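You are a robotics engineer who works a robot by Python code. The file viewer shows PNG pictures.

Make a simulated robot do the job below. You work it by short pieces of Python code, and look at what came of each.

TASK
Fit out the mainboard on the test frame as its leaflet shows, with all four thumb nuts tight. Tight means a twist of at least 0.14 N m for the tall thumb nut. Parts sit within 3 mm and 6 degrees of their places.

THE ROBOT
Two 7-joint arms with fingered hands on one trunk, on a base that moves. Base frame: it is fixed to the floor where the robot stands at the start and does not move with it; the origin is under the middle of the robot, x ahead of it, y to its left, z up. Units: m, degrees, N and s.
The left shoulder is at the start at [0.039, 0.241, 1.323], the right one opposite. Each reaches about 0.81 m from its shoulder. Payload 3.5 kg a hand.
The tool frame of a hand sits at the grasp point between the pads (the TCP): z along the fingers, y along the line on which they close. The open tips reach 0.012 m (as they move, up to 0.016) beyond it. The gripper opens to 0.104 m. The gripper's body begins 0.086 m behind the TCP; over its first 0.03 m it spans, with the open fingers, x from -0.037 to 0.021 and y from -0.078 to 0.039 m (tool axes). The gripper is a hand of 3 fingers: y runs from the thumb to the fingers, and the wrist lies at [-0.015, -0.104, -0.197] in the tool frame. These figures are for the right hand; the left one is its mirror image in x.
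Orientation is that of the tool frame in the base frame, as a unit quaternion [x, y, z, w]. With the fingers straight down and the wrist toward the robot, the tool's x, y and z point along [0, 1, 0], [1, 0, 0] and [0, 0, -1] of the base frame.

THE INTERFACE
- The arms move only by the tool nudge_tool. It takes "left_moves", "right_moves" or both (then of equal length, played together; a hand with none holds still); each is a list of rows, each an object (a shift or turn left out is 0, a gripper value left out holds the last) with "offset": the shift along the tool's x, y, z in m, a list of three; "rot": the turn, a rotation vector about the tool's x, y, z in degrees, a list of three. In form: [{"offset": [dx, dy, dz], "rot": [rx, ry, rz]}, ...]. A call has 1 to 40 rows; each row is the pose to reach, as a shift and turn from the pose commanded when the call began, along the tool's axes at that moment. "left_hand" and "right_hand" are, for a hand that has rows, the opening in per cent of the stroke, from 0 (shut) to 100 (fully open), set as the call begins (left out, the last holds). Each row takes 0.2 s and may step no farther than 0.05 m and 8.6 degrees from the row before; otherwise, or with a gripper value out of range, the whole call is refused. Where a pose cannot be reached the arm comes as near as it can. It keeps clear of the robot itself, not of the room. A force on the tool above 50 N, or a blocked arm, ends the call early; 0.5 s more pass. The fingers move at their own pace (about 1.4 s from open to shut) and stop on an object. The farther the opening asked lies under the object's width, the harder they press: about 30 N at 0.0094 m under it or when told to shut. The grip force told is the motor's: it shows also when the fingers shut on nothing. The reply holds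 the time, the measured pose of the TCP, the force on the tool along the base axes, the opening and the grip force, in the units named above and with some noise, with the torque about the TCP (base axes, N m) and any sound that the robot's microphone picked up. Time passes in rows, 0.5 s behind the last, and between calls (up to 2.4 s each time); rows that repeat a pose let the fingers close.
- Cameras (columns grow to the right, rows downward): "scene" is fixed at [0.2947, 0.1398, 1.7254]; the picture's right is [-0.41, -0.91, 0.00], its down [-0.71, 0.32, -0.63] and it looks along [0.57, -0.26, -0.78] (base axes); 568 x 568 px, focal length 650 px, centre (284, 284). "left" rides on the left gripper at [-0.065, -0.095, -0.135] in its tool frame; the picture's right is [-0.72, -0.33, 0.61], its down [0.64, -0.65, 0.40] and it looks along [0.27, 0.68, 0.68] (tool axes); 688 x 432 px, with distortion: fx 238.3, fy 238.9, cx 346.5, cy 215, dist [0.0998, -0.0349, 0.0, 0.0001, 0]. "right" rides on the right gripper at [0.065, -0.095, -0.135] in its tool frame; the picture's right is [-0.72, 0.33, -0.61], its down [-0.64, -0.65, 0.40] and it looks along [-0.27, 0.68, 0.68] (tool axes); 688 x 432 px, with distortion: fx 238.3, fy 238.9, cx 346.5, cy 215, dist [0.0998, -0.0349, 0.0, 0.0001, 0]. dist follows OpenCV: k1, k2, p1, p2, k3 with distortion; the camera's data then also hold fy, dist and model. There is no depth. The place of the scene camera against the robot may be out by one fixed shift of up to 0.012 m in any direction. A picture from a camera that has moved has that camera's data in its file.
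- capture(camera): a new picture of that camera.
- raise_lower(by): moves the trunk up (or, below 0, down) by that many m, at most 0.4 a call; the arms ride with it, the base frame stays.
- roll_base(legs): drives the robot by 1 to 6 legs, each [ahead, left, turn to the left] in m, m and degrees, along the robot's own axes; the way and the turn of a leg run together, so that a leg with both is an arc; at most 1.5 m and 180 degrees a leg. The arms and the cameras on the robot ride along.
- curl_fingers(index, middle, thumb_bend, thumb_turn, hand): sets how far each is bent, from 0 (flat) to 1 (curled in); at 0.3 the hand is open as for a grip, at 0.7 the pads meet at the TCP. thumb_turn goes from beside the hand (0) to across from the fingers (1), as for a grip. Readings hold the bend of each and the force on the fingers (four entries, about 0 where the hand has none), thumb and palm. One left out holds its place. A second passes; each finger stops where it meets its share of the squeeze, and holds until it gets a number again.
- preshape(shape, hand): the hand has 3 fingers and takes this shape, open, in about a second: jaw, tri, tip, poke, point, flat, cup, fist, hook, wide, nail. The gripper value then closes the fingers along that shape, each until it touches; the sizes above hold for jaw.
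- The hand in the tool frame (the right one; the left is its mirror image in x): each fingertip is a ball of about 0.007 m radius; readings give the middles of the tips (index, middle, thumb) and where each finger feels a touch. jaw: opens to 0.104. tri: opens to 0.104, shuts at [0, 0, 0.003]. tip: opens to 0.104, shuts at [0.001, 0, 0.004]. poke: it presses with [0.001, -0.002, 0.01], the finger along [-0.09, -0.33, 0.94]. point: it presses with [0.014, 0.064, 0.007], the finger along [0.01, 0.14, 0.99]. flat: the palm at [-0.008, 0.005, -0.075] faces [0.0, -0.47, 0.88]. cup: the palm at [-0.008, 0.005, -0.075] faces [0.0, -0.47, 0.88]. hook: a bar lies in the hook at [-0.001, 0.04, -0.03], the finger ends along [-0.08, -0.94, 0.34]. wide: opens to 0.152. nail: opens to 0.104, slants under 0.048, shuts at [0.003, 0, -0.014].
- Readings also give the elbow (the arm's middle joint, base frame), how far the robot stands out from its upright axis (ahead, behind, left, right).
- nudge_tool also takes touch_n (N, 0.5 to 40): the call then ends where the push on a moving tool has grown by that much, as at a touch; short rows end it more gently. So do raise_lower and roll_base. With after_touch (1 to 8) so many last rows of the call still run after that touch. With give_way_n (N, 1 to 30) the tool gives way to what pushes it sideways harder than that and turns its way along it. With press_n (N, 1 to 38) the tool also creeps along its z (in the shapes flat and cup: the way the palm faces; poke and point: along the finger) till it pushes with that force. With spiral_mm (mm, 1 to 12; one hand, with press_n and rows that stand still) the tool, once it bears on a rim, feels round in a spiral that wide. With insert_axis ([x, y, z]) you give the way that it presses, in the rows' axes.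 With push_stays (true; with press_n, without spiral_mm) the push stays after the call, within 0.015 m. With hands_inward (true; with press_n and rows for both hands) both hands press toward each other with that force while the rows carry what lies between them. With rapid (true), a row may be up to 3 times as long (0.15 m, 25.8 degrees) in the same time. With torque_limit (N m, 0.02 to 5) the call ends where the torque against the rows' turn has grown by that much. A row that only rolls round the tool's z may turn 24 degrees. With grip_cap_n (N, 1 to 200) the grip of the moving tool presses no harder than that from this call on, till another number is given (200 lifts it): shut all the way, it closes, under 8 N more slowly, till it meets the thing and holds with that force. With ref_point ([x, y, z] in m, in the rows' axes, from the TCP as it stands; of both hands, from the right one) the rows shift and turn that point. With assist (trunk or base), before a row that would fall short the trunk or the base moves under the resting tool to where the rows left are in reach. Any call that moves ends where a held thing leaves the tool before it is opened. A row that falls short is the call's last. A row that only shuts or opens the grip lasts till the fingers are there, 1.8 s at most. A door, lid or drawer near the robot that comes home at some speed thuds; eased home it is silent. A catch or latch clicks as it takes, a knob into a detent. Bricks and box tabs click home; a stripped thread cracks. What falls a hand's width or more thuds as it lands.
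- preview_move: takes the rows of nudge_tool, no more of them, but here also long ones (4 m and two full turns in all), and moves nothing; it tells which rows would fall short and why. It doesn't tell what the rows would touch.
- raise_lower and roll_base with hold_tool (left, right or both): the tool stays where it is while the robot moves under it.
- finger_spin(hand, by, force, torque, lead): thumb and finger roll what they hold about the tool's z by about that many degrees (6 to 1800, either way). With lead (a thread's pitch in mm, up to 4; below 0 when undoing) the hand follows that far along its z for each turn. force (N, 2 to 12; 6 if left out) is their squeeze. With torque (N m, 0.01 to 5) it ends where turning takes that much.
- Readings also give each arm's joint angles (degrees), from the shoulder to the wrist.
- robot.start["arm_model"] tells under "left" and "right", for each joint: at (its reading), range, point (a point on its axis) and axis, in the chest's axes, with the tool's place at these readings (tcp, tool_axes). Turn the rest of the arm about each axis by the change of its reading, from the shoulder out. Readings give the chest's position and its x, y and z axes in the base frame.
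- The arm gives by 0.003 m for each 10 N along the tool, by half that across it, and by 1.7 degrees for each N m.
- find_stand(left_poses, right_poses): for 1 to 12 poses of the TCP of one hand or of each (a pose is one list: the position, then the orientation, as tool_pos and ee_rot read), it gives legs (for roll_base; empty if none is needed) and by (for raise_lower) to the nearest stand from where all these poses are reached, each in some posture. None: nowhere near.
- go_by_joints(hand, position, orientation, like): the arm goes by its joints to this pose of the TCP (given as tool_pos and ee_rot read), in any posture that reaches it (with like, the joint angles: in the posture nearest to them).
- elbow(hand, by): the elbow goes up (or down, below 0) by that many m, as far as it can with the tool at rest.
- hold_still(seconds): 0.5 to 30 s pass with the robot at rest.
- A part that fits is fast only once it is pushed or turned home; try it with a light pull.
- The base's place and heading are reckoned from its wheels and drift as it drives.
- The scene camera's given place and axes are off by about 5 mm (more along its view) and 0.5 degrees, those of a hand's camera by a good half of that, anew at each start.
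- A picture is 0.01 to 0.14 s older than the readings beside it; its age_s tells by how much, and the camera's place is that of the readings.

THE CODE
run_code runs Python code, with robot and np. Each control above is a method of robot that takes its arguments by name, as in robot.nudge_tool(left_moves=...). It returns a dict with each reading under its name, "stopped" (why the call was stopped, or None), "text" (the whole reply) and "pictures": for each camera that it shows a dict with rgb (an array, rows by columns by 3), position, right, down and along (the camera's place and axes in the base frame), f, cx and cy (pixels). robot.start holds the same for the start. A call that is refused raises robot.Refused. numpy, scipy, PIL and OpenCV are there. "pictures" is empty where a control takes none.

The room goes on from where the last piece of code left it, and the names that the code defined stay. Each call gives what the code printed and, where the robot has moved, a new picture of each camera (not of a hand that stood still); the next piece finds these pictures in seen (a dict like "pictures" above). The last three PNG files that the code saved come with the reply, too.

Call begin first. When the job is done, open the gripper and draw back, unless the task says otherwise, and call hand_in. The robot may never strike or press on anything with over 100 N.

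Request:
begin()

```text
The code runs in /workdir/runs/start0.
time: 0.0
left_tool_pos: [0.459, 0.112, 1.1071]
left_ee_rot: [0.707, 0.707, -0.001, -0.001]
left_ft_force: [-0.5, -0.7, 0.2]
left_torque: [0.01, 0.02, -0.02]
left_opening: 0.1035
left_grasp_force: 0.1
left_shape: jaw
left_bend: [0.3, 0.3, 0.3, 0.97]
left_finger forces: [0.0, 0.1, 0.1, 0.0, 0.0, 0.0]
left_fingertips: [[-0.0061, 0.0578, 0.0028], [0.0105, 0.0594, 0.0035], [-0.0004, -0.0588, 0.0017]]
left_joint angles: [30.7, -11.8, -16.1, 121.0, -15.2, -114.4, 8.0]
left_elbow: [0.1997, 0.1712, 1.0761]
right_tool_pos: [0.4426, -0.1955, 1.0475]
right_ee_rot: [0.707, 0.707, 0.001, 0.0]
right_ft_force: [0.9, 0.6, 0.4]
right_torque: [0.02, 0.03, -0.03]
right_opening: 0.1038
right_grasp_force: 0.1
right_shape: jaw
right_bend: [0.3, 0.3, 0.3, 0.97]
right_finger forces: [0.0, 0.1, 0.0, 0.1, 0.0, 0.0]
right_fingertips: [[0.0056, 0.0577, 0.004], [-0.0114, 0.0588, 0.0034], [-0.0002, -0.0591, 0.0021]]
right_joint angles: [25.8, 25.9, -24.1, 127.2, 17.1, -102.2, 34.7]
right_elbow: [0.1694, -0.3613, 1.077]
trunk travel left (down, up): [-0.419, 0.335]
robot x, y, heading: [0.0009, 0.0023, -0.1]
stands out: [0.535, 0.24, 0.303, 0.432]
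chest position: [0.0203, 0.0002, 1.3247]
chest axes: [[0.9986, 0.0, -0.0523], [0.0, 1.0, 0.0], [0.0523, 0.0, 0.9986]]
at 0 s; pictures: scene, right, left
```

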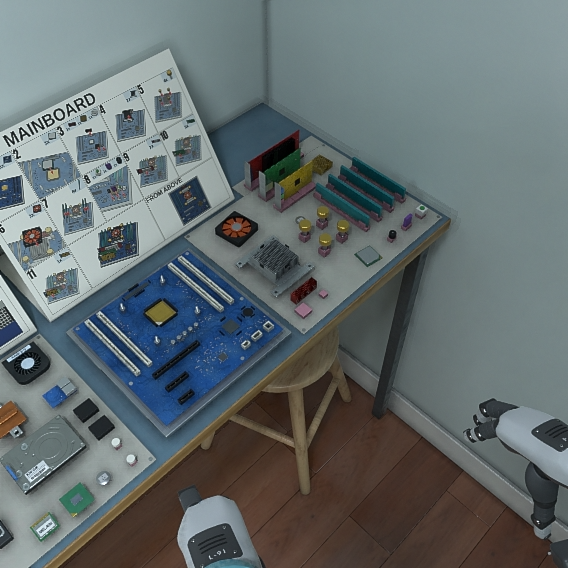

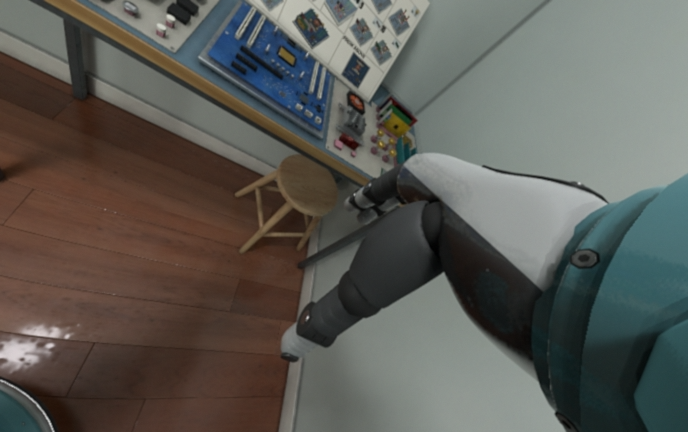

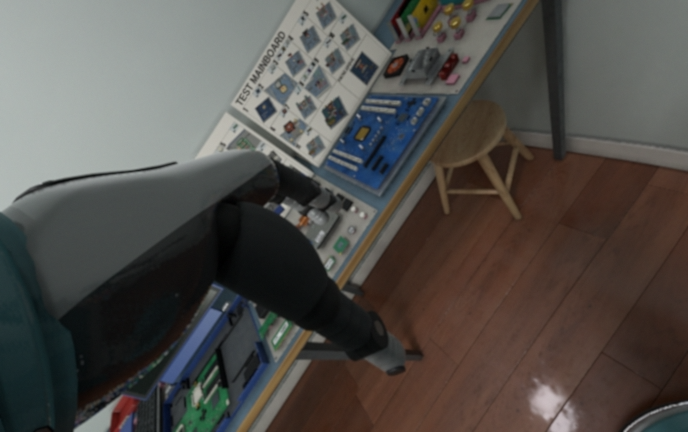

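```python
import cv2, json, os
from PIL import Image
print(robot.start.keys())
for k,v in robot.start['pictures'].items():
    print(k,{a:(b if a!='rgb' else b.shape) for a,b in v.items()})
print(robot.start['arm_model'])
def save(img,name,box=None,s=1,interp=cv2.INTER_CUBIC):
    if box is not None:
        x0,y0,x1,y1=box
        img=img[y0:y1,x0:x1]
    if s!=1: img=cv2.resize(img,None,fx=s,fy=s,interpolation=interp)
    Image.fromarray(img).save(name)
im=robot.start['pictures']['scene']['rgb']
save(im,'a.png',(0,40,250,330),4)
save(im,'b.png',(170,110,450,350),4)
save(im,'c.png',(50,230,310,450),4)
print(os.getcwd(), os.listdir('.'))
```

```text
dict_keys(['stopped', 'text', 'time', 'left_tool_pos', 'left_ee_rot', 'left_ft_force', 'left_torque', 'left_opening', 'left_grasp_force', 'left_shape', 'left_bend', 'left_finger forces', 'left_fingertips', 'left_joint angles', 'left_elbow', 'right_tool_pos', 'right_ee_rot', 'right_ft_force', 'right_torque', 'right_opening', 'right_grasp_force', 'right_shape', 'right_bend', 'right_finger forces', 'right_fingertips', 'right_joint angles', 'right_elbow', 'trunk travel left (down, up)', 'robot x, y, heading', 'stands out', 'chest position', 'chest axes', 'pictures', 'arm_model'])
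scene {'position': array([0.2947, 0.1398, 1.7254]), 'right': array([-0.4143, -0.9102,  0.    ]), 'down': array([-0.7066,  0.3216, -0.6302]), 'along': array([ 0.5736, -0.2611, -0.7764]), 'f': 650.4, 'cx': 284.0, 'cy': 284.0, 'age_s': 0.034, 'rgb': (568, 568, 3)}
right {'position': array([ 0.3471, -0.13  ,  1.1826]), 'right': array([ 0.3276, -0.7188,  0.6132]), 'down': array([-0.6527, -0.6413, -0.4032]), 'along': array([ 0.6832, -0.2682, -0.6793]), 'f': 238.3, 'cx': 346.5, 'cy': 215.0, 'fy': 238.9, 'dist': array([ 0.0998, -0.0349,  0.    ,  0.0001,  0.    ]), 'model': 'radial', 'age_s': 0.024, 'rgb': (432, 688, 3)}
left {'position': array([0.364 , 0.0463, 1.2437]), 'right': array([-0.3253, -0.7197, -0.6134]), 'down': array([-0.6534,  0.64  , -0.4043]), 'along': array([ 0.6835,  0.2694, -0.6784]), 'f': 238.3, 'cx': 346.5, 'cy': 215.0, 'fy': 238.9, 'dist': array([ 0.0998, -0.0349,  0.    ,  0.0001,  0.    ]), 'model': 'radial', 'age_s': 0.024, 'rgb': (432, 688, 3)}
{'left': {'at': [30.74, -11.8, -16.07, 120.99, -15.18, -114.37, 8.01], 'range': [[-66.0, 170.0], [-23.0, 147.0], [-147.0, 147.0], [2.0, 144.0], [-164.0, 164.0], [-115.0, 115.0], [-172.0, 172.0]], 'point': [[0.02, 0.1735, 0.0], [0.02, 0.2405, 0.0], [0.0653, 0.222, -0.0761], [0.1938, 0.1711, -0.2382], [0.2558, 0.1507, -0.1712], [0.3364, 0.1267, -0.0016], [0.3718, 0.1267, -0.0437]], 'axis': [[0.0, -1.0, 0.0], [0.8595, 0.0, 0.5111], [-0.5003, 0.2045, 0.8413], [-0.3383, -0.9406, 0.0274], [-0.4257, 0.1269, -0.8959], [-0.1068, -0.9902, -0.0896], [-0.6428, 0.0, 0.766]], 'slides': [False, False, False, False, False, False, False], 'tcp': [0.4511, 0.1116, -0.1931], 'tool_axes': [[0.0, 1.0, 0.0], [0.9986, 0.0, 0.0524], [0.0524, 0.0, -0.9986]]}, 'right': {'at': [25.82, 25.93, -24.1, 127.19, 17.1, -102.18, 34.7], 'range': [[-66.0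, 170.0], [-23.0, 147.0], [-147.0, 147.0], [2.0, 144.0], [-164.0, 164.0], [-115.0, 115.0], [-172.0, 172.0]], 'point': [[0.02, -0.1735, 0.0], [0.02, -0.2405, 0.0], [0.0554, -0.2801, -0.0732], [0.164, -0.3619, -0.2374], [0.2313, -0.3159, -0.1914], [0.3221, -0.2105, -0.063], [0.3575, -0.2104, -0.1052]], 'axis': [[0.0, -1.0, 0.0], [-0.9002, 0.0, -0.4355], [0.3917, -0.4373, -0.8095], [0.1937, -0.821, 0.5371], [0.4798, 0.5568, 0.678], [0.4368, -0.8218, 0.3658], [0.6425, 0.0004, -0.7662]], 'slides': [False, False, False, False, False, False, False], 'tcp': [0.4367, -0.1953, -0.2546], 'tool_axes': [[-0.0007, 1.0, -0.0001], [0.9986, 0.0007, 0.052], [0.052, -0.0001, -0.9986]]}}
/workdir/runs/start0 ['now.json', '.link', '.new', 'a.png', '.mark', 'c.png', '.shown', 'printed.txt', 'pics', 'b.png']
at 0 s; pictures: a.png, b.png, c.png
```

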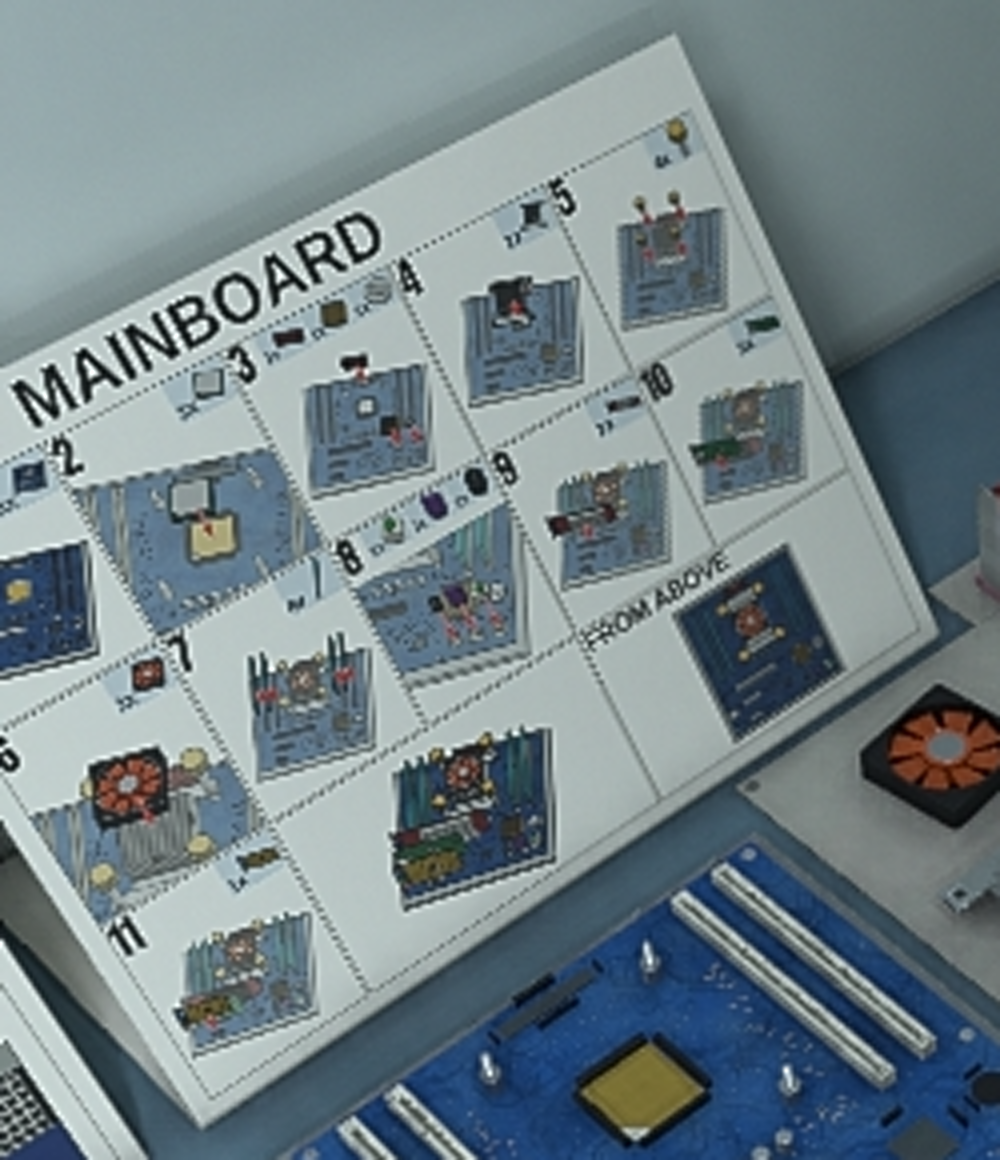

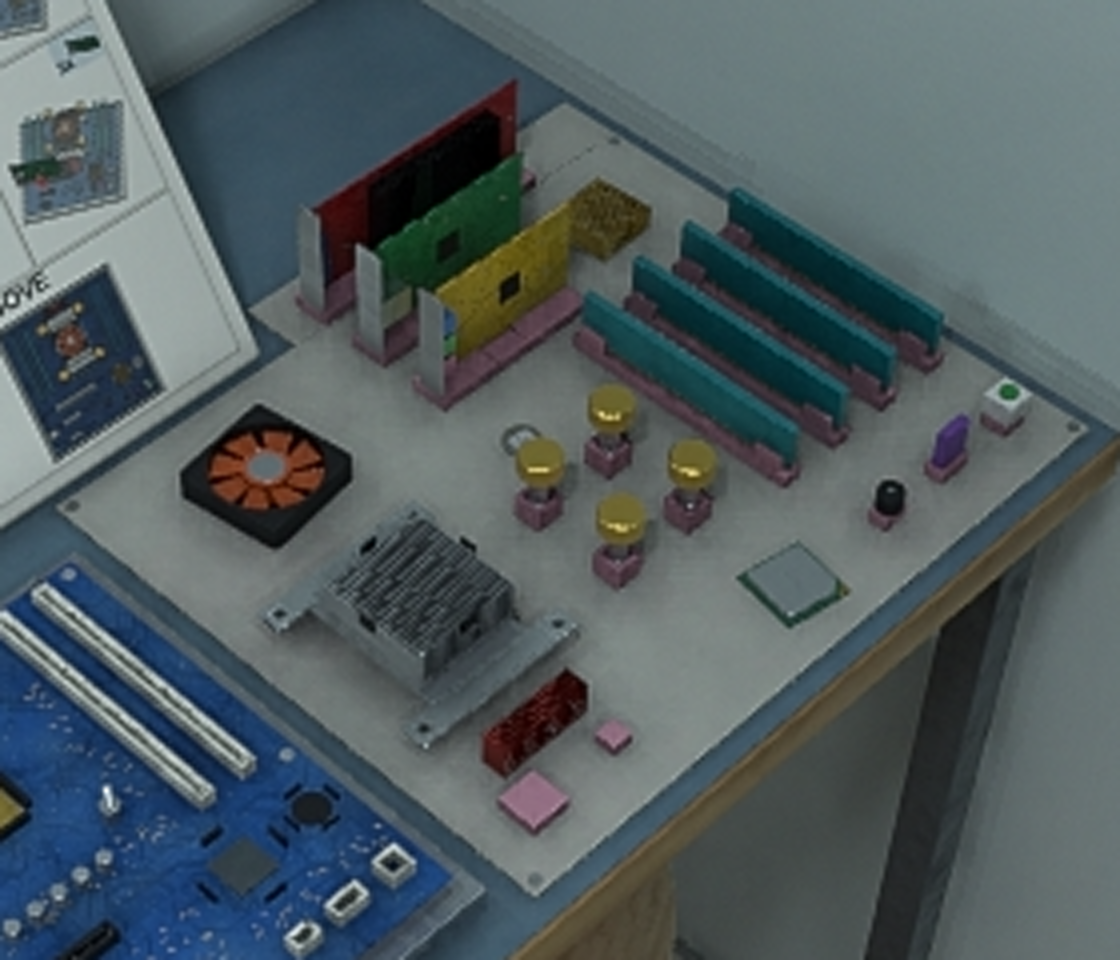

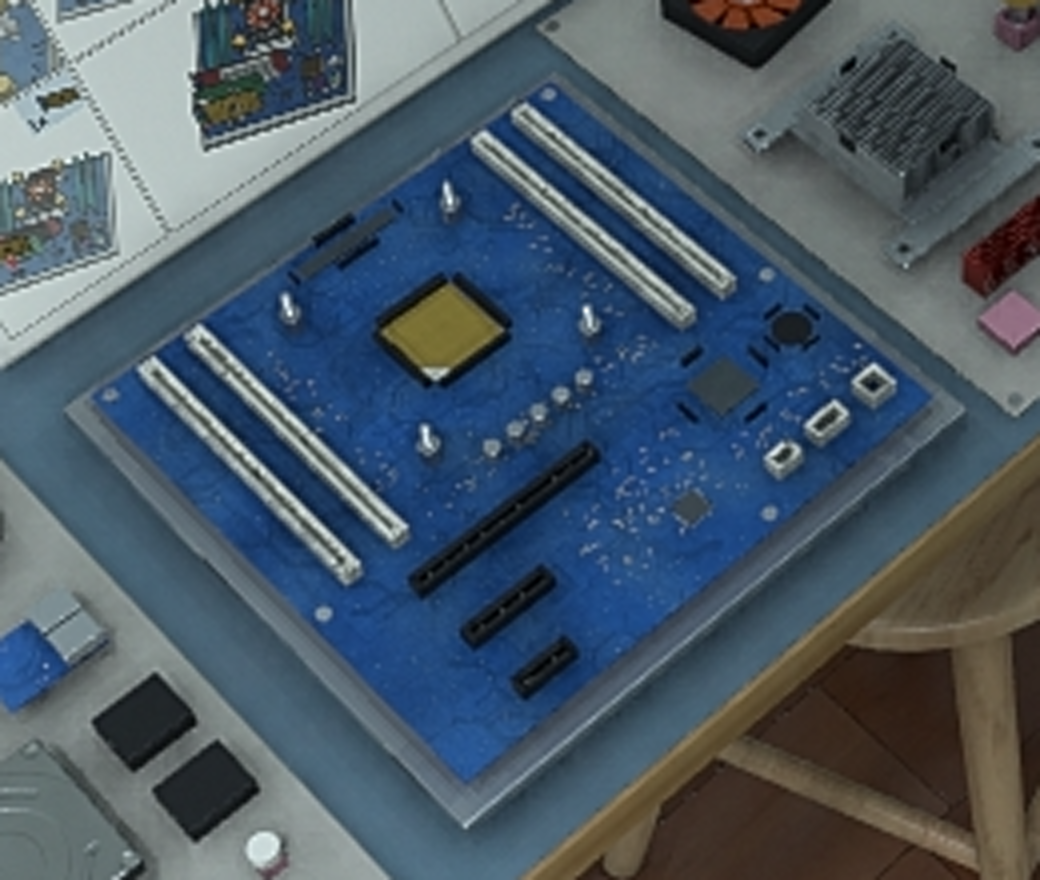

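```python
from scipy.spatial.transform import Rotation as Rot
from scipy.optimize import least_squares
np.set_printoptions(precision=4,suppress=True,linewidth=160)
def camK(c):
    return np.array([[c['f'],0,c['cx']],[0,c.get('fy',c['f']),c['cy']],[0,0,1.]]), np.array(c.get('dist',np.zeros(5)),float)
def camR(c):
    M=np.array([c['right'],c['down'],c['along']],float)
    u,s,vt=np.linalg.svd(M); return u@vt
def proj(c,P):
    P=np.atleast_2d(np.array(P,float)); K,d=camK(c)
    q=(P-c['position'])@camR(c).T
    x=q[:,0]/q[:,2]; y=q[:,1]/q[:,2]; r2=x*x+y*y
    f=1+d[0]*r2+d[1]*r2**2+d[4]*r2**3
    xd=x*f+2*d[2]*x*y+d[3]*(r2+2*x*x); yd=y*f+d[2]*(r2+2*y*y)+2*d[3]*x*y
    return np.stack([K[0,0]*xd+K[0,2],K[1,1]*yd+K[1,2]],1)
def ray(c,uv):
    K,d=camK(c)
    p=cv2.undistortPointsIter(np.array(uv,float).reshape(-1,1,2),K,d,None,None,(3,50,1e-9)).reshape(-1,2)
    v=np.c_[p,np.ones(len(p))]@camR(c)
    return v/np.linalg.norm(v,axis=1,keepdims=True)
def onz(c,uv,z):
    v=ray(c,uv); t=(z-c['position'][2])/v[:,2]
    return c['position']+v*t[:,None]
def tri(obs):
    A=np.zeros((3,3));b=np.zeros(3)
    for c,uv in obs:
        v=ray(c,uv)[0]; M=np.eye(3)-np.outer(v,v); A+=M; b+=M@c['position']
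    P=np.linalg.solve(A,b)
    return P,[np.round(proj(c,P)[0]-uv,1) for c,uv in obs]
S0=robot.start['pictures']
save(S0['left']['rgb'],'a.png',(300,0,560,220),4)
save(S0['right']['rgb'],'b.png',(180,0,440,200),4)
```

```text
at 0 s; pictures: a.png, b.png
```

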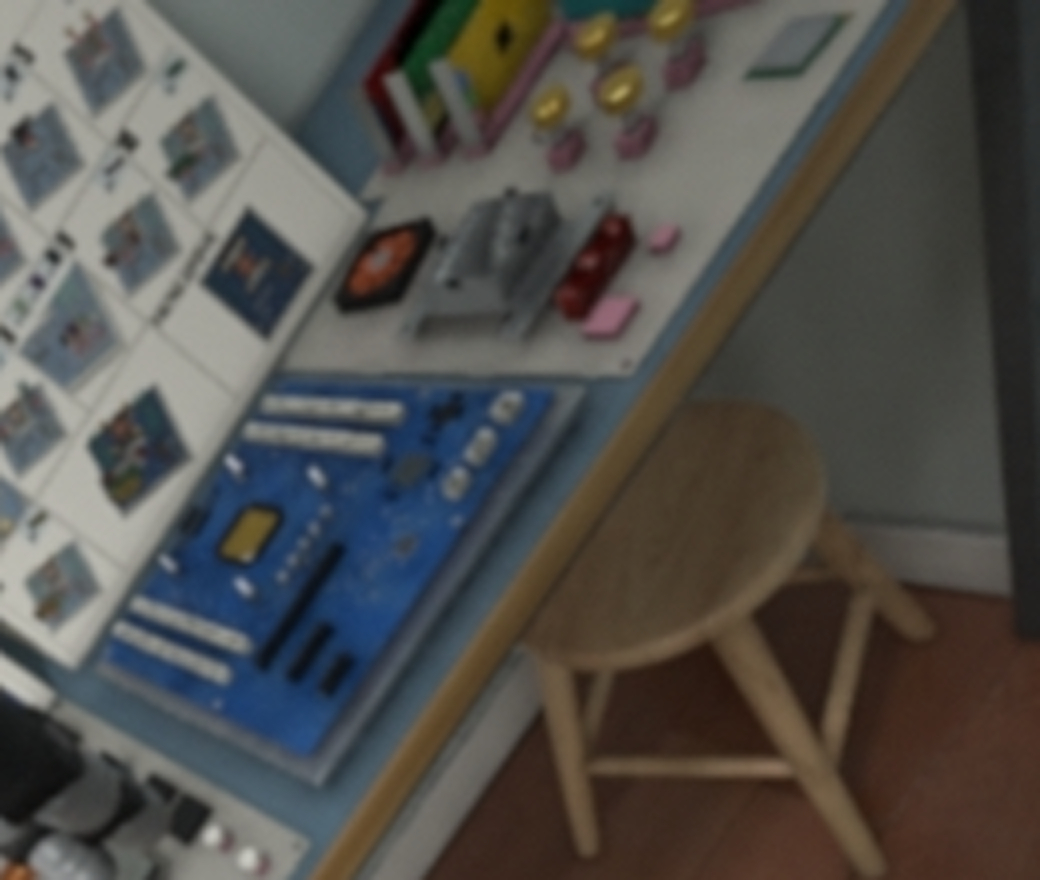

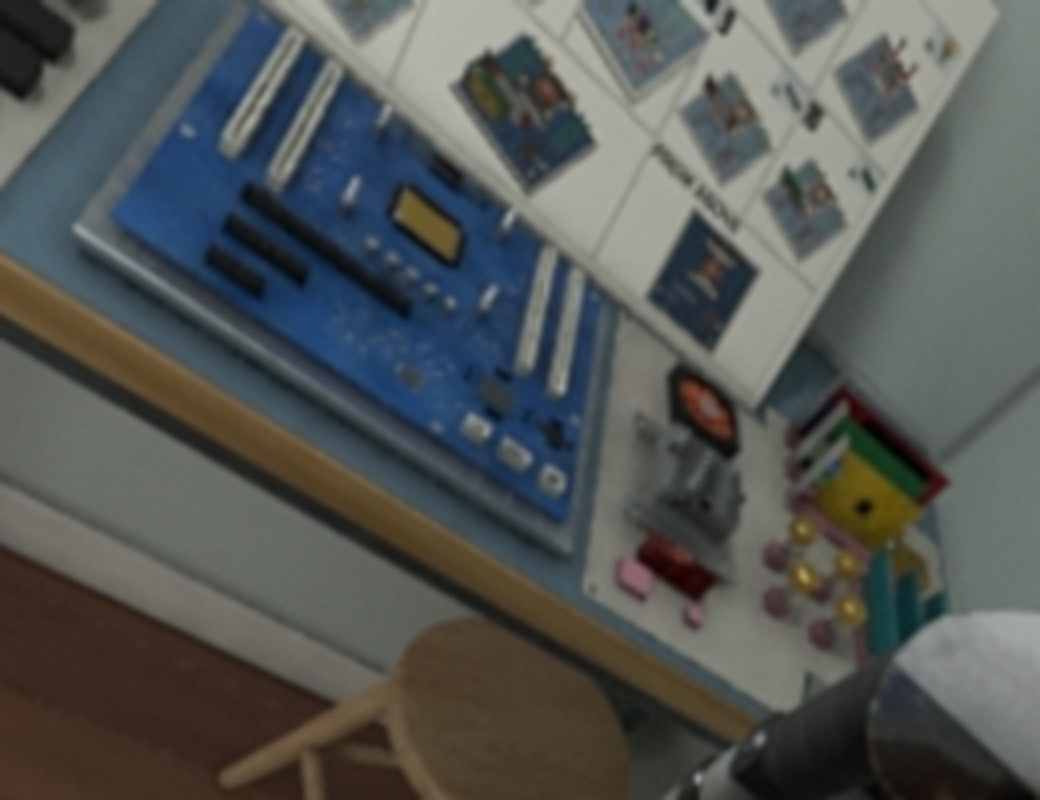

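```python
sc,lc,rc=S0['scene'],S0['left'],S0['right']
def Lp(x,y): return np.array([300+(x+.5)/4-.5,(y+.5)/4-.5])
def Rp(x,y): return np.array([180+(x+.5)/4-.5,(y+.5)/4-.5])
def Sa(x,y): return np.array([(x+.5)/4-.5,40+(y+.5)/4-.5])
def Sb(x,y): return np.array([170+(x+.5)/4-.5,110+(y+.5)/4-.5])
def Sc(x,y): return np.array([50+(x+.5)/4-.5,230+(y+.5)/4-.5])
pts={'frameNL':(Sc(466,824),Lp(318,782),Rp(76,232)),
'frameNR':(Sc(964,408),Lp(584,390),Rp(568,552)),
'cpu':(Sc(443,329),Lp(250,534),Rp(428,225)),
'btn':(Sc(873,382),Lp(508,405),Rp(552,480)),
'pink':(Sb(533,797),Lp(610,316),Rp(634,577)),
'trayNL':(Sb(534,880),Lp(627,364),Rp(592,589)),
'fan':(Sb(266,466),Lp(384,263),Rp(708,409)),
'leafBR':(Sa(938,632),Lp(366,212),Rp(757,410)),
}
for k,(a,b,c) in pts.items():
    print(k,*tri([(sc,a),(lc,b),(rc,c)]))
print('leafBL',tri([(sc,Sa(200,1128)),(lc,Lp(78,668))]))
print('leafTR',tri([(sc,Sa(676,34)),(rc,Rp(998,14))]))
```

```text
frameNL [0.7619 0.119  0.8246] [array([1.1, 2.7]), array([-1.4,  1.6]), array([4.5, 0.8])]
frameNR [ 0.8534 -0.1299  0.828 ] [array([1.7, 2.7]), array([-2.9,  3.3]), array([3.6, 0.2])]
cpu [0.9766 0.0574 0.8385] [array([1.1, 2. ]), array([-1.3,  2.4]), array([3.6, 0.5])]
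btn [ 0.8707 -0.0966  0.8444] [array([1.9, 2.5]), array([-2.7,  3.4]), array([3.8, 0.3])]
pink [ 0.8899 -0.1706  0.8246] [array([1.9, 2.6]), array([-3.3,  3.7]), array([3.5, 0.2])]
trayNL [ 0.8531 -0.1542  0.8207] [array([2.3, 2.3]), array([-3.3,  3.6]), array([3.3, 0.1])]
fan [ 1.1189 -0.1383  0.8285] [array([1.6, 2. ]), array([-2.4,  3.2]), array([3. , 0.6])]
leafBR [ 1.2026 -0.1674  0.8219] [array([1.7, 1. ]), array([-1.5,  3.4]), array([ 2.5, -0.1])]
leafBL (array([1.0663, 0.2332, 0.808 ]), [array([ 1.5, -1.4]), array([-0.4,  0.9])])
leafTR (array([ 1.3552, -0.1093,  1.0794]), [array([-2.3,  2. ]), array([1.8, 0.6])])
at 0 s; pictures: none, as the robot has not moved
```

```python
import time,datetime
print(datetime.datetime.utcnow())
def avgcap(cam,n=6):
    ims=[]
    for i in range(n):
        r=robot.capture(camera=cam); c=r['pictures'][cam]; ims.append(c['rgb'].astype(np.float32))
    c=dict(c); c['rgb']=np.clip(np.mean(ims,0)+.5,0,255).astype(np.uint8); c['f32']=np.mean(ims,0); return c,r
sc,r=avgcap('scene',10)
print(r['time'], r.keys())
TH=np.radians(20.2)
def T2B(u,v,z):
    return np.stack([u*np.cos(TH)-v*np.sin(TH),u*np.sin(TH)+v*np.cos(TH),z+0*u],-1)
def B2T(P):
    P=np.array(P,float)
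    return np.stack([P[...,0]*np.cos(TH)+P[...,1]*np.sin(TH),-P[...,0]*np.sin(TH)+P[...,1]*np.cos(TH),P[...,2]],-1)
def ortho(c,u0,u1,v0,v1,z,res=0.001,grid=0.05,tf=None):
    tf=tf or T2B
    us=np.arange(u1,u0,-res); vs=np.arange(v1,v0,-res)
    V,U=np.meshgrid(vs,us)
    P=tf(U,V,z).reshape(-1,3)
    uv=proj(c,P).astype(np.float32)
    q=(P-c['position'])@camR(c).T
    bad=(q[:,2]<=0.01)|(np.hypot(q[:,0],q[:,1])>1.65*q[:,2])
    uv[bad]=-10
    uv=uv.reshape(len(us),len(vs),2)
    im=cv2.remap(c['rgb'],uv[...,0],uv[...,1],cv2.INTER_CUBIC)
    if grid:
        ov=im.copy()
        for u in np.arange(np.ceil(u0/grid)*grid,u1,grid):
            y=int(round((u1-u)/res)); cv2.line(ov,(0,y),(im.shape[1],y),(255,255,0),1)
        for v in np.arange(np.ceil(v0/grid)*grid,v1,grid):
            x=int(round((v1-v)/res)); cv2.line(ov,(x,0),(x,im.shape[0]),(255,255,0),1)
        im=cv2.addWeighted(ov,0.3,im,0.7,0)
        for u in np.arange(np.ceil(u0/grid)*grid,u1,grid):
            y=int(round((u1-u)/res)); cv2.putText(im,'%.3f'%u,(2,y-2),0,0.38,(255,255,0),1)
        for v in np.arange(np.ceil(v0/grid)*grid,v1,grid):
            x=int(round((v1-v)/res)); cv2.putText(im,'%.3f'%v,(x+2,12),0,0.38,(255,255,0),1)
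    return im
save(ortho(sc,0.6,1.35,-0.95,0.15,0.82,0.001,0.1),'a.png')
for nm,uv in {'leg1':(306,493),'leg2':(348,401),'leg3':(204,447),'tableleg':(378,417),'wallbase1':(400,428),'wallbase2':(540,548)}.items():
    print(nm,B2T(onz(sc,uv,0.0)))
print('scene cam',B2T(sc['position']))
save(sc['rgb'],'b.png',(0,40,250,330),4)
save(sc['rgb'],'c.png',(170,110,450,350),4)
```

```text
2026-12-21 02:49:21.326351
Traceback (most recent call last):
  File "code4", line 10, in <module>
    print(r['time'], r.keys())
          ~^^^^^^^^
KeyError: 'time'
at 0 s; pictures: none, as the robot has not moved
```

```python
print(r.keys(), r['text'])
TH=np.radians(20.2)
def T2B(u,v,z):
    return np.stack([u*np.cos(TH)-v*np.sin(TH),u*np.sin(TH)+v*np.cos(TH),z+0*u],-1)
def B2T(P):
    P=np.array(P,float)
    return np.stack([P[...,0]*np.cos(TH)+P[...,1]*np.sin(TH),-P[...,0]*np.sin(TH)+P[...,1]*np.cos(TH),P[...,2]],-1)
def ortho(c,u0,u1,v0,v1,z,res=0.001,grid=0.05,tf=None):
    tf=tf or T2B
    us=np.arange(u1,u0,-res); vs=np.arange(v1,v0,-res)
    V,U=np.meshgrid(vs,us)
    P=tf(U,V,z).reshape(-1,3)
    uv=proj(c,P).astype(np.float32)
    q=(P-c['position'])@camR(c).T
    bad=(q[:,2]<=0.01)|(np.hypot(q[:,0],q[:,1])>1.65*q[:,2])
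    uv[bad]=-10
    uv=uv.reshape(len(us),len(vs),2)
    im=cv2.remap(c['rgb'],uv[...,0],uv[...,1],cv2.INTER_CUBIC)
    if grid:
        ov=im.copy()
        for u in np.arange(np.ceil(u0/grid)*grid,u1,grid):
            y=int(round((u1-u)/res)); cv2.line(ov,(0,y),(im.shape[1],y),(255,255,0),1)
        for v in np.arange(np.ceil(v0/grid)*grid,v1,grid):
            x=int(round((v1-v)/res)); cv2.line(ov,(x,0),(x,im.shape[0]),(255,255,0),1)
        im=cv2.addWeighted(ov,0.3,im,0.7,0)
        for u in np.arange(np.ceil(u0/grid)*grid,u1,grid):
            y=int(round((u1-u)/res)); cv2.putText(im,'%.3f'%u,(2,y-2),0,0.38,(255,255,0),1)
        for v in np.arange(np.ceil(v0/grid)*grid,v1,grid):
            x=int(round((v1-v)/res)); cv2.putText(im,'%.3f'%v,(x+2,12),0,0.38,(255,255,0),1)
    return im
save(ortho(sc,0.6,1.35,-0.95,0.15,0.82,0.001,0.1),'a.png')
for nm,uv in {'leg1':(306,493),'leg2':(348,401),'leg3':(204,447),'tableleg':(378,417),'wallbase1':(400,428),'wallbase2':(540,548)}.items():
    print(nm,B2T(onz(sc,uv,0.0)))
print('scene cam',B2T(sc['position']))
save(sc['rgb'],'b.png',(0,40,250,330),4)
save(sc['rgb'],'c.png',(170,110,450,350),4)
```

```text
dict_keys(['stopped', 'text', 'taken', 'pictures']) taken
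leg1 [[ 0.7601 -0.4848  0.    ]]
leg2 [[ 0.8672 -0.7751  0.    ]]
leg3 [[ 1.0566 -0.3747  0.    ]]
tableleg [[ 0.7702 -0.7982  0.    ]]
wallbase1 [[ 0.7026 -0.8165  0.    ]]
wallbase2 [[ 0.2368 -0.8087  0.    ]]
scene cam [0.3248 0.0294 1.7254]
at 0 s; pictures: a.png, b.png, c.png
```

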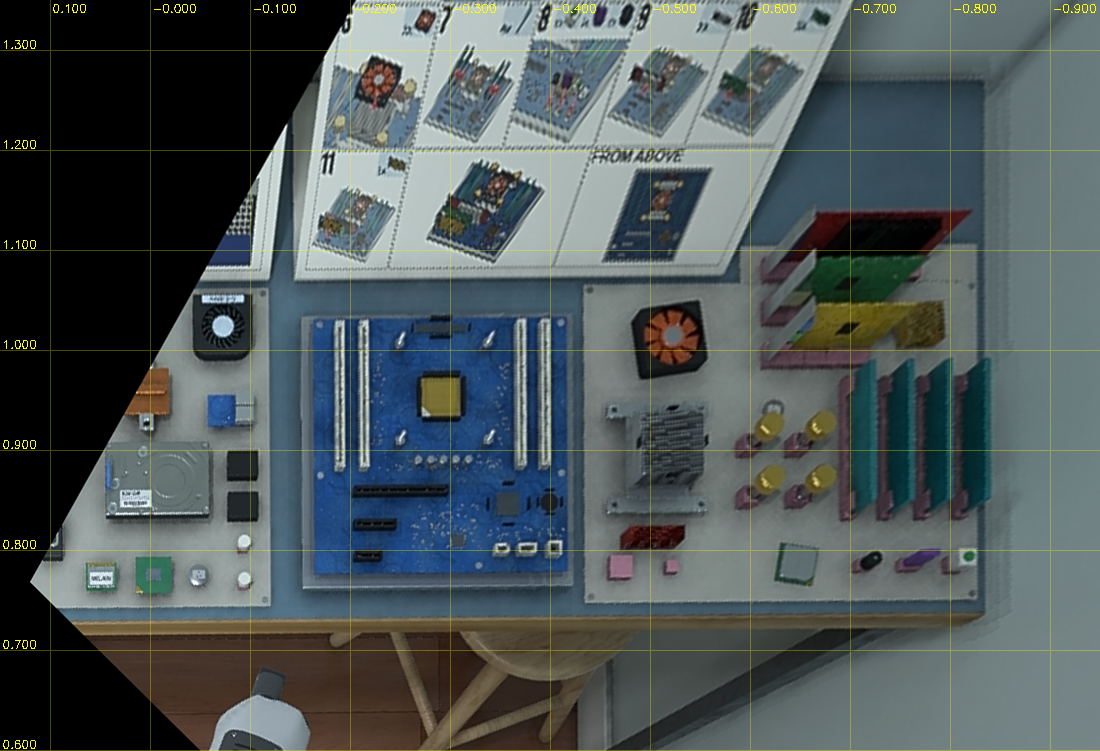

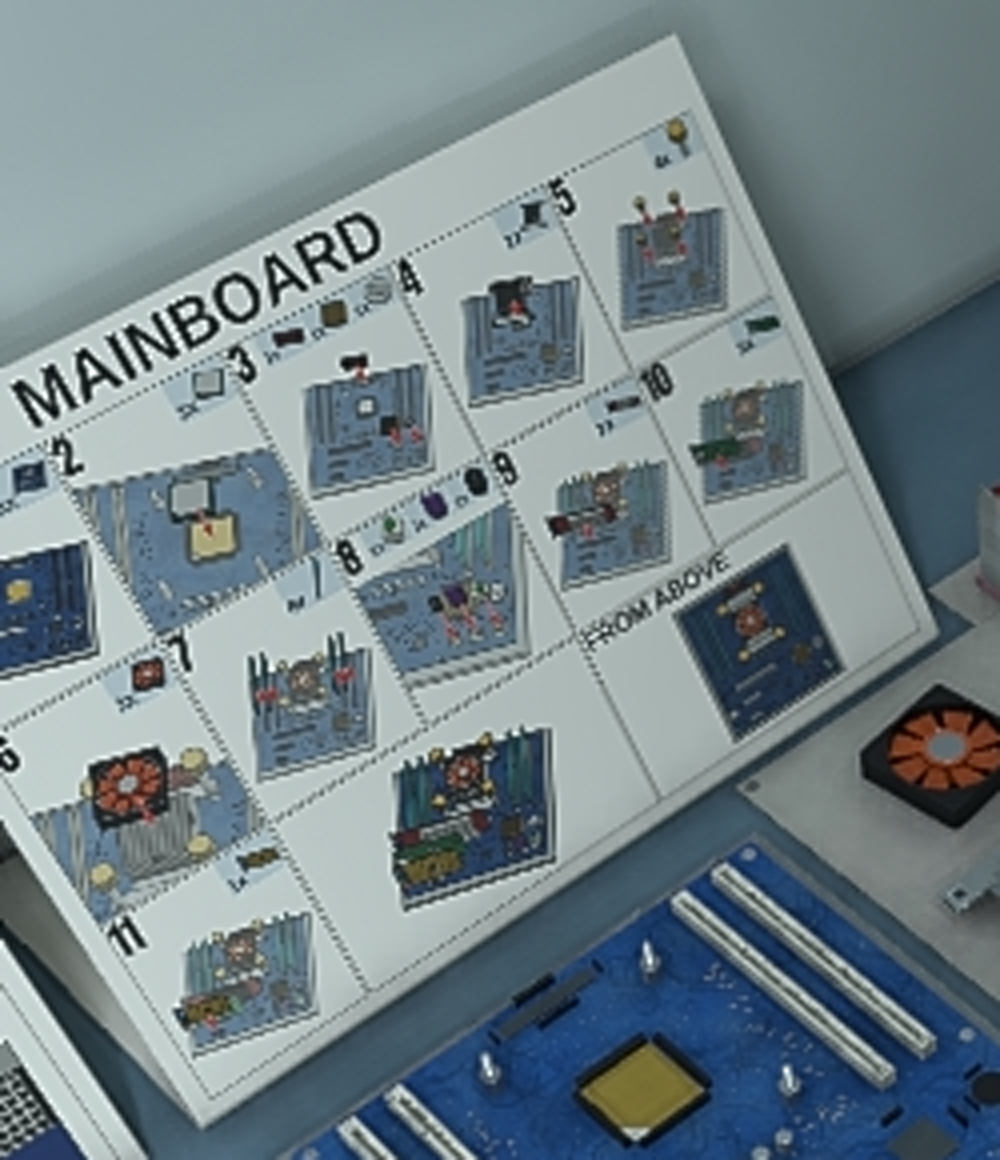

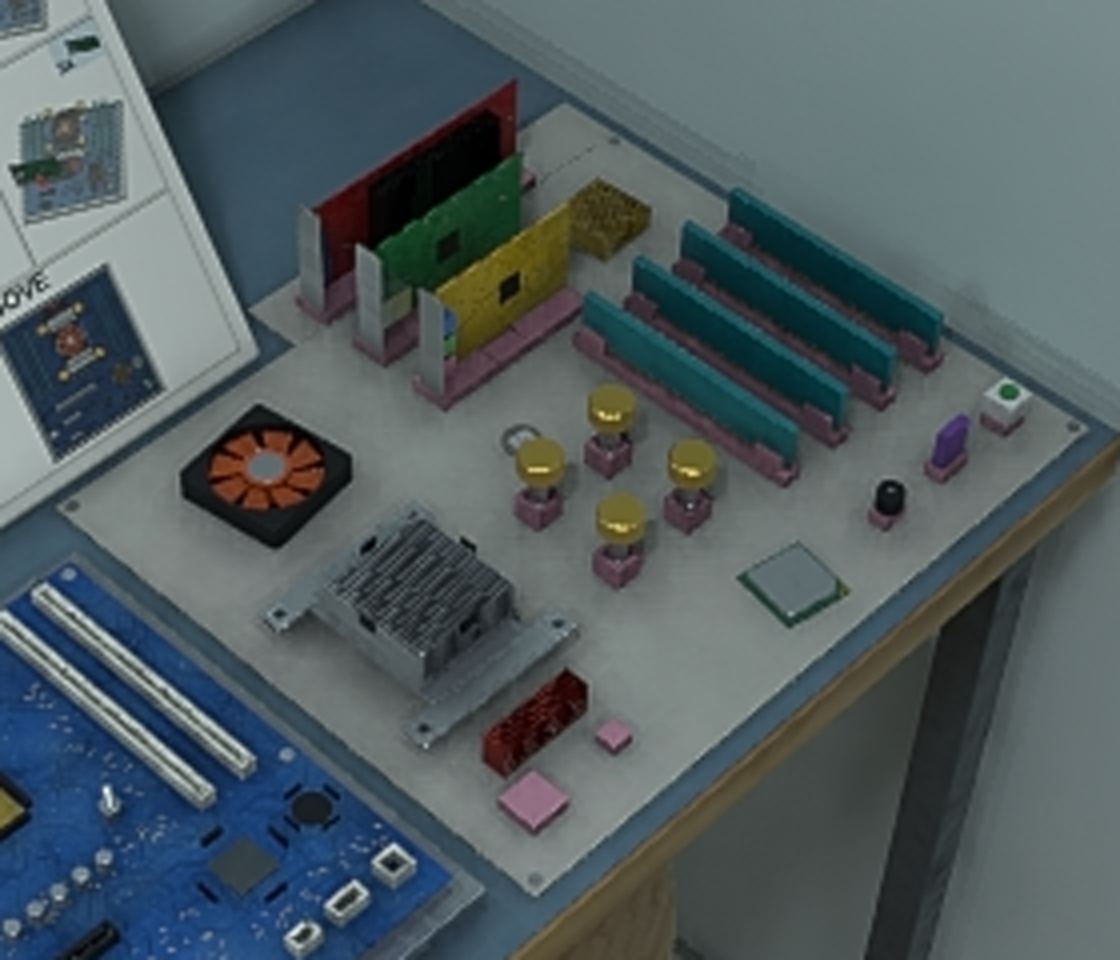

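```python
SC0=sc
ST={'last':robot.start}
LOG=[]
def upd(r):
    if 'left_tool_pos' in r or 'right_tool_pos' in r:
        d=dict(ST['last']); d.update({k:v for k,v in r.items() if k!='pictures'}); ST['last']=d
    return r
def pose(h,r=None):
    r=r or ST['last']
    return np.array(r[h+'_tool_pos'],float), Rot.from_quat(r[h+'_ee_rot'])
t0=time.time()
r=upd(robot.nudge_tool(right_moves=[{'offset':[0.02*i/3,0,-0.06*i/3]} for i in (1,2,3)]))
print(time.time()-t0); print(r['text']); print(r['pictures'].keys())
tgt=T2B(np.array(0.2),np.array(-0.28),0)
print(tgt)
t0=time.time()
r=upd(robot.roll_base(legs=[[float(tgt[0]),float(tgt[1]),0],[0,0,20.2]]))
print(time.time()-t0); print(r['text'])
```

```text
1.5104401111602783
time: 1.2
left_tool_pos: [0.4589, 0.1118, 1.1071]
left_ee_rot: [0.707, 0.707, -0.001, -0.001]
left_ft_force: [-0.1, 0.2, -0.2]
left_torque: [-0.01, -0.02, 0.0]
left_opening: 0.1035
left_grasp_force: 0.2
left_shape: jaw
left_bend: [0.3, 0.3, 0.3, 0.97]
left_finger forces: [0.0, 0.1, 0.0, 0.0, 0.0, 0.0]
left_fingertips: [[-0.0061, 0.0578, 0.0028], [0.0105, 0.0594, 0.0035], [-0.0004, -0.0588, 0.0017]]
left_joint angles: [30.7, -11.8, -16.1, 121.0, -15.2, -114.4, 8.0]
left_elbow: [0.1997, 0.1712, 1.0761]
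right_tool_pos: [0.4418, -0.176, 1.1069]
right_ee_rot: [0.706, 0.708, 0.001, 0.0]
right_ft_force: [-0.2, 0.2, 0.1]
right_torque: [0.04, -0.03, -0.01]
right_opening: 0.1038
right_grasp_force: 0.0
right_shape: jaw
right_bend: [0.3, 0.3, 0.3, 0.97]
right_finger forces: [0.1, 0.0, 0.0, 0.1, 0.0, 0.1]
right_fingertips: [[0.0056, 0.0577, 0.004], [-0.0114, 0.0588, 0.0034], [-0.0002, -0.0591, 0.0021]]
right_joint angles: [36.3, 21.0, -25.0, 128.8, 19.2, -114.8, 35.9]
right_elbow: [0.2175, -0.34, 1.0996]
right joints allow a turn about the tool's z of: [100.0, -230.0]
trunk travel left (down, up): [-0.419, 0.335]
robot x, y, heading: [0.0009, 0.0023, -0.1]
stands out: [0.535, 0.24, 0.303, 0.406]
chest position: [0.0203, -0.0, 1.3247]
chest axes: [[0.9986, 0.0, -0.0523], [0.0, 1.0, 0.0001], [0.0523, -0.0001, 0.9986]]
dict_keys([])
[ 0.2844 -0.1937  0.    ]
2.645200252532959
time: 4.7
left_tool_pos: [0.6778, 0.0715, 1.1079]
left_ee_rot: [0.572, 0.82, -0.001, 0.001]
left_ft_force: [0.6, 0.0, -0.4]
left_torque: [0.02, 0.01, -0.01]
left_opening: 0.1035
left_grasp_force: 0.1
left_shape: jaw
left_bend: [0.3, 0.3, 0.3, 0.97]
left_finger forces: [0.0, 0.0, 0.0, 0.0, 0.0, 0.1]
left_fingertips: [[-0.0061, 0.0578, 0.0028], [0.0105, 0.0594, 0.0035], [-0.0004, -0.0588, 0.0017]]
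left_joint angles: [30.7, -11.8, -16.1, 121.0, -15.2, -114.4, 8.0]
left_elbow: [0.4123, 0.0385, 1.0779]
right_tool_pos: [0.7599, -0.2041, 1.1072]
right_ee_rot: [0.572, 0.82, 0.001, 0.0]
right_ft_force: [-0.6, -0.1, 0.4]
right_torque: [0.05, 0.01, 0.02]
right_opening: 0.1038
right_grasp_force: 0.1
right_shape: jaw
right_bend: [0.3, 0.3, 0.3, 0.97]
right_finger forces: [0.1, 0.0, 0.0, 0.0, 0.0, 0.1]
right_fingertips: [[0.0056, 0.0577, 0.004], [-0.0114, 0.0588, 0.0034], [-0.0002, -0.0591, 0.0021]]
right_joint angles: [36.3, 21.1, -25.0, 128.8, 19.2, -114.8, 35.9]
right_elbow: [0.605, -0.4331, 1.0992]
trunk travel left (down, up): [-0.419, 0.335]
robot x, y, heading: [0.2816, -0.1944, 20.0]
stands out: [0.535, 0.24, 0.302, 0.406]
chest position: [0.3023, -0.1875, 1.325]
chest axes: [[0.9375, 0.3441, -0.0525], [-0.3446, 0.9388, 0.0004], [0.0494, 0.0177, 0.9986]]
at 5 s; pictures: scene, right, left
```

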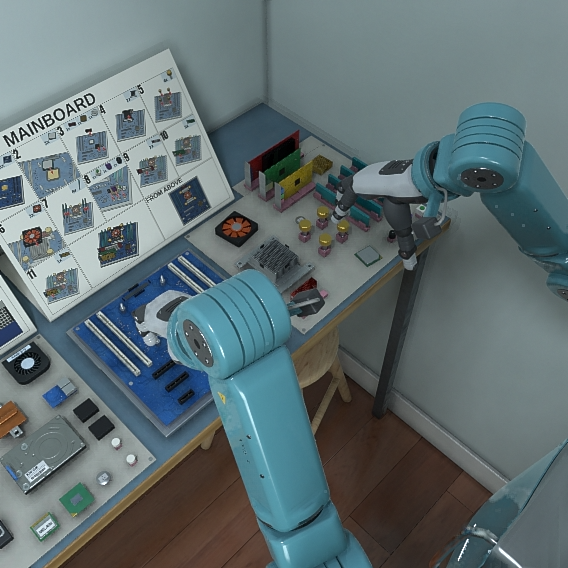

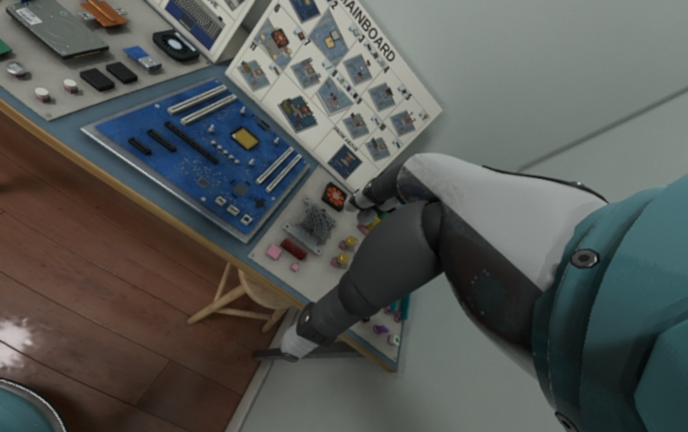

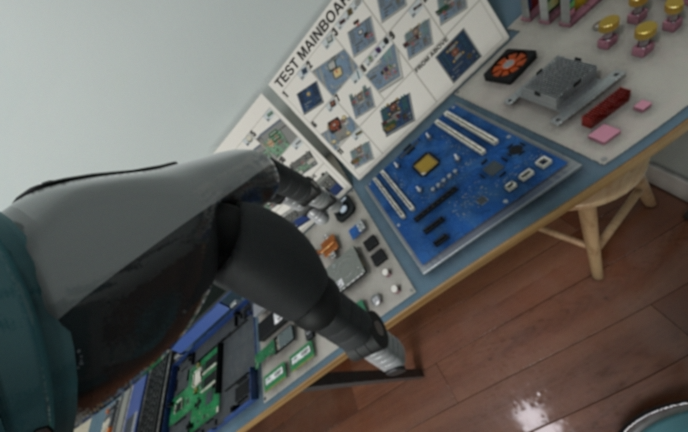

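```python
r=upd(robot.roll_base(legs=[[0.2,0,0]]))
print(r['stopped'],r['robot x, y, heading'],r['stands out'],B2T(r['chest position']),B2T(r['right_elbow']),B2T(r['right_tool_pos']),B2T(r['left_tool_pos']))
AM=robot.start['arm_model']
def fk_chest(h,q):
    m=AM[h]; R=np.eye(3); t=np.zeros(3); pts=[]
    for i in range(7):
        a=np.array(m['axis'][i]); a=a/np.linalg.norm(a); p=np.array(m['point'][i])
        pts.append(R@p+t)
        Ri=Rot.from_rotvec(a*np.radians(q[i]-m['at'][i])).as_matrix()
        t=t+R@(p-Ri@p); R=R@Ri
    return R@np.array(m['tcp'])+t, R@np.array(m['tool_axes']).T, np.array(pts)
def fk(h,q,r=None):
    r=r or ST['last']; C=np.array(r['chest axes']).T; c=np.array(r['chest position'])
    p,R,pts=fk_chest(h,q); return C@p+c, C@R, pts@C.T+c
for h in('left','right'):
    p,R,pts=fk(h,r[h+'_joint angles']); print(p,r[h+'_tool_pos'],pts[3],r[h+'_elbow'])
for i in range(3):
    r=upd(robot.hold_still(seconds=0.5)); print(r['time'],r['right_tool_pos'],r['right_ee_rot'],r['right_ft_force'],r['right_torque'],r['chest position'],r['robot x, y, heading'])
    c=robot.capture(camera='right')['pictures']['right']; print(c['position'],c['along'],c['right'])
```

```text
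None [0.4692, -0.125, 20.2] [0.538, 0.24, 0.303, 0.406] [ 0.42   -0.2776  1.324 ] [ 0.6159 -0.6142  1.099 ] [ 0.844  -0.4517  1.1059] [ 0.8609 -0.1655  1.1076]
[0.8642 0.1416 1.1062] [0.8651, 0.1419, 1.1076] [0.6004 0.1075 1.0756] [0.5997, 0.1079, 1.0776]
[ 0.9472 -0.1347  1.1053] [0.9481, -0.1325, 1.1059] [ 0.7925 -0.3642  1.0978] [0.7901, -0.3637, 1.099]
6.6 [0.9452, -0.1363, 1.1069] [0.572, 0.821, -0.001, -0.001] [-0.7, 0.6, -0.4] [0.01, 0.02, 0.0] [0.4876, -0.1161, 1.3241] [0.4687, -0.1251, 20.2]
[ 0.8338 -0.107   1.2409] [ 0.734  -0.0159 -0.679 ] [ 0.5548 -0.5623  0.6131]
7.1 [0.9461, -0.1351, 1.1056] [0.572, 0.82, 0.0, 0.0] [-0.1, -1.0, -0.9] [0.02, 0.01, -0.03] [0.4877, -0.1166, 1.3245] [0.469, -0.125, 20.2]
[ 0.8339 -0.107   1.2422] [ 0.7347 -0.013  -0.6784] [ 0.5555 -0.5625  0.6124]
7.6 [0.9461, -0.1351, 1.1056] [0.572, 0.82, 0.0, 0.0] [-0.4, -0.4, 0.4] [0.0, -0.01, 0.01] [0.4878, -0.1166, 1.3245] [0.469, -0.125, 20.2]
[ 0.834  -0.107   1.2422] [ 0.7347 -0.013  -0.6784] [ 0.5555 -0.5625  0.6125]
at 8 s; pictures: scene, right, left
```

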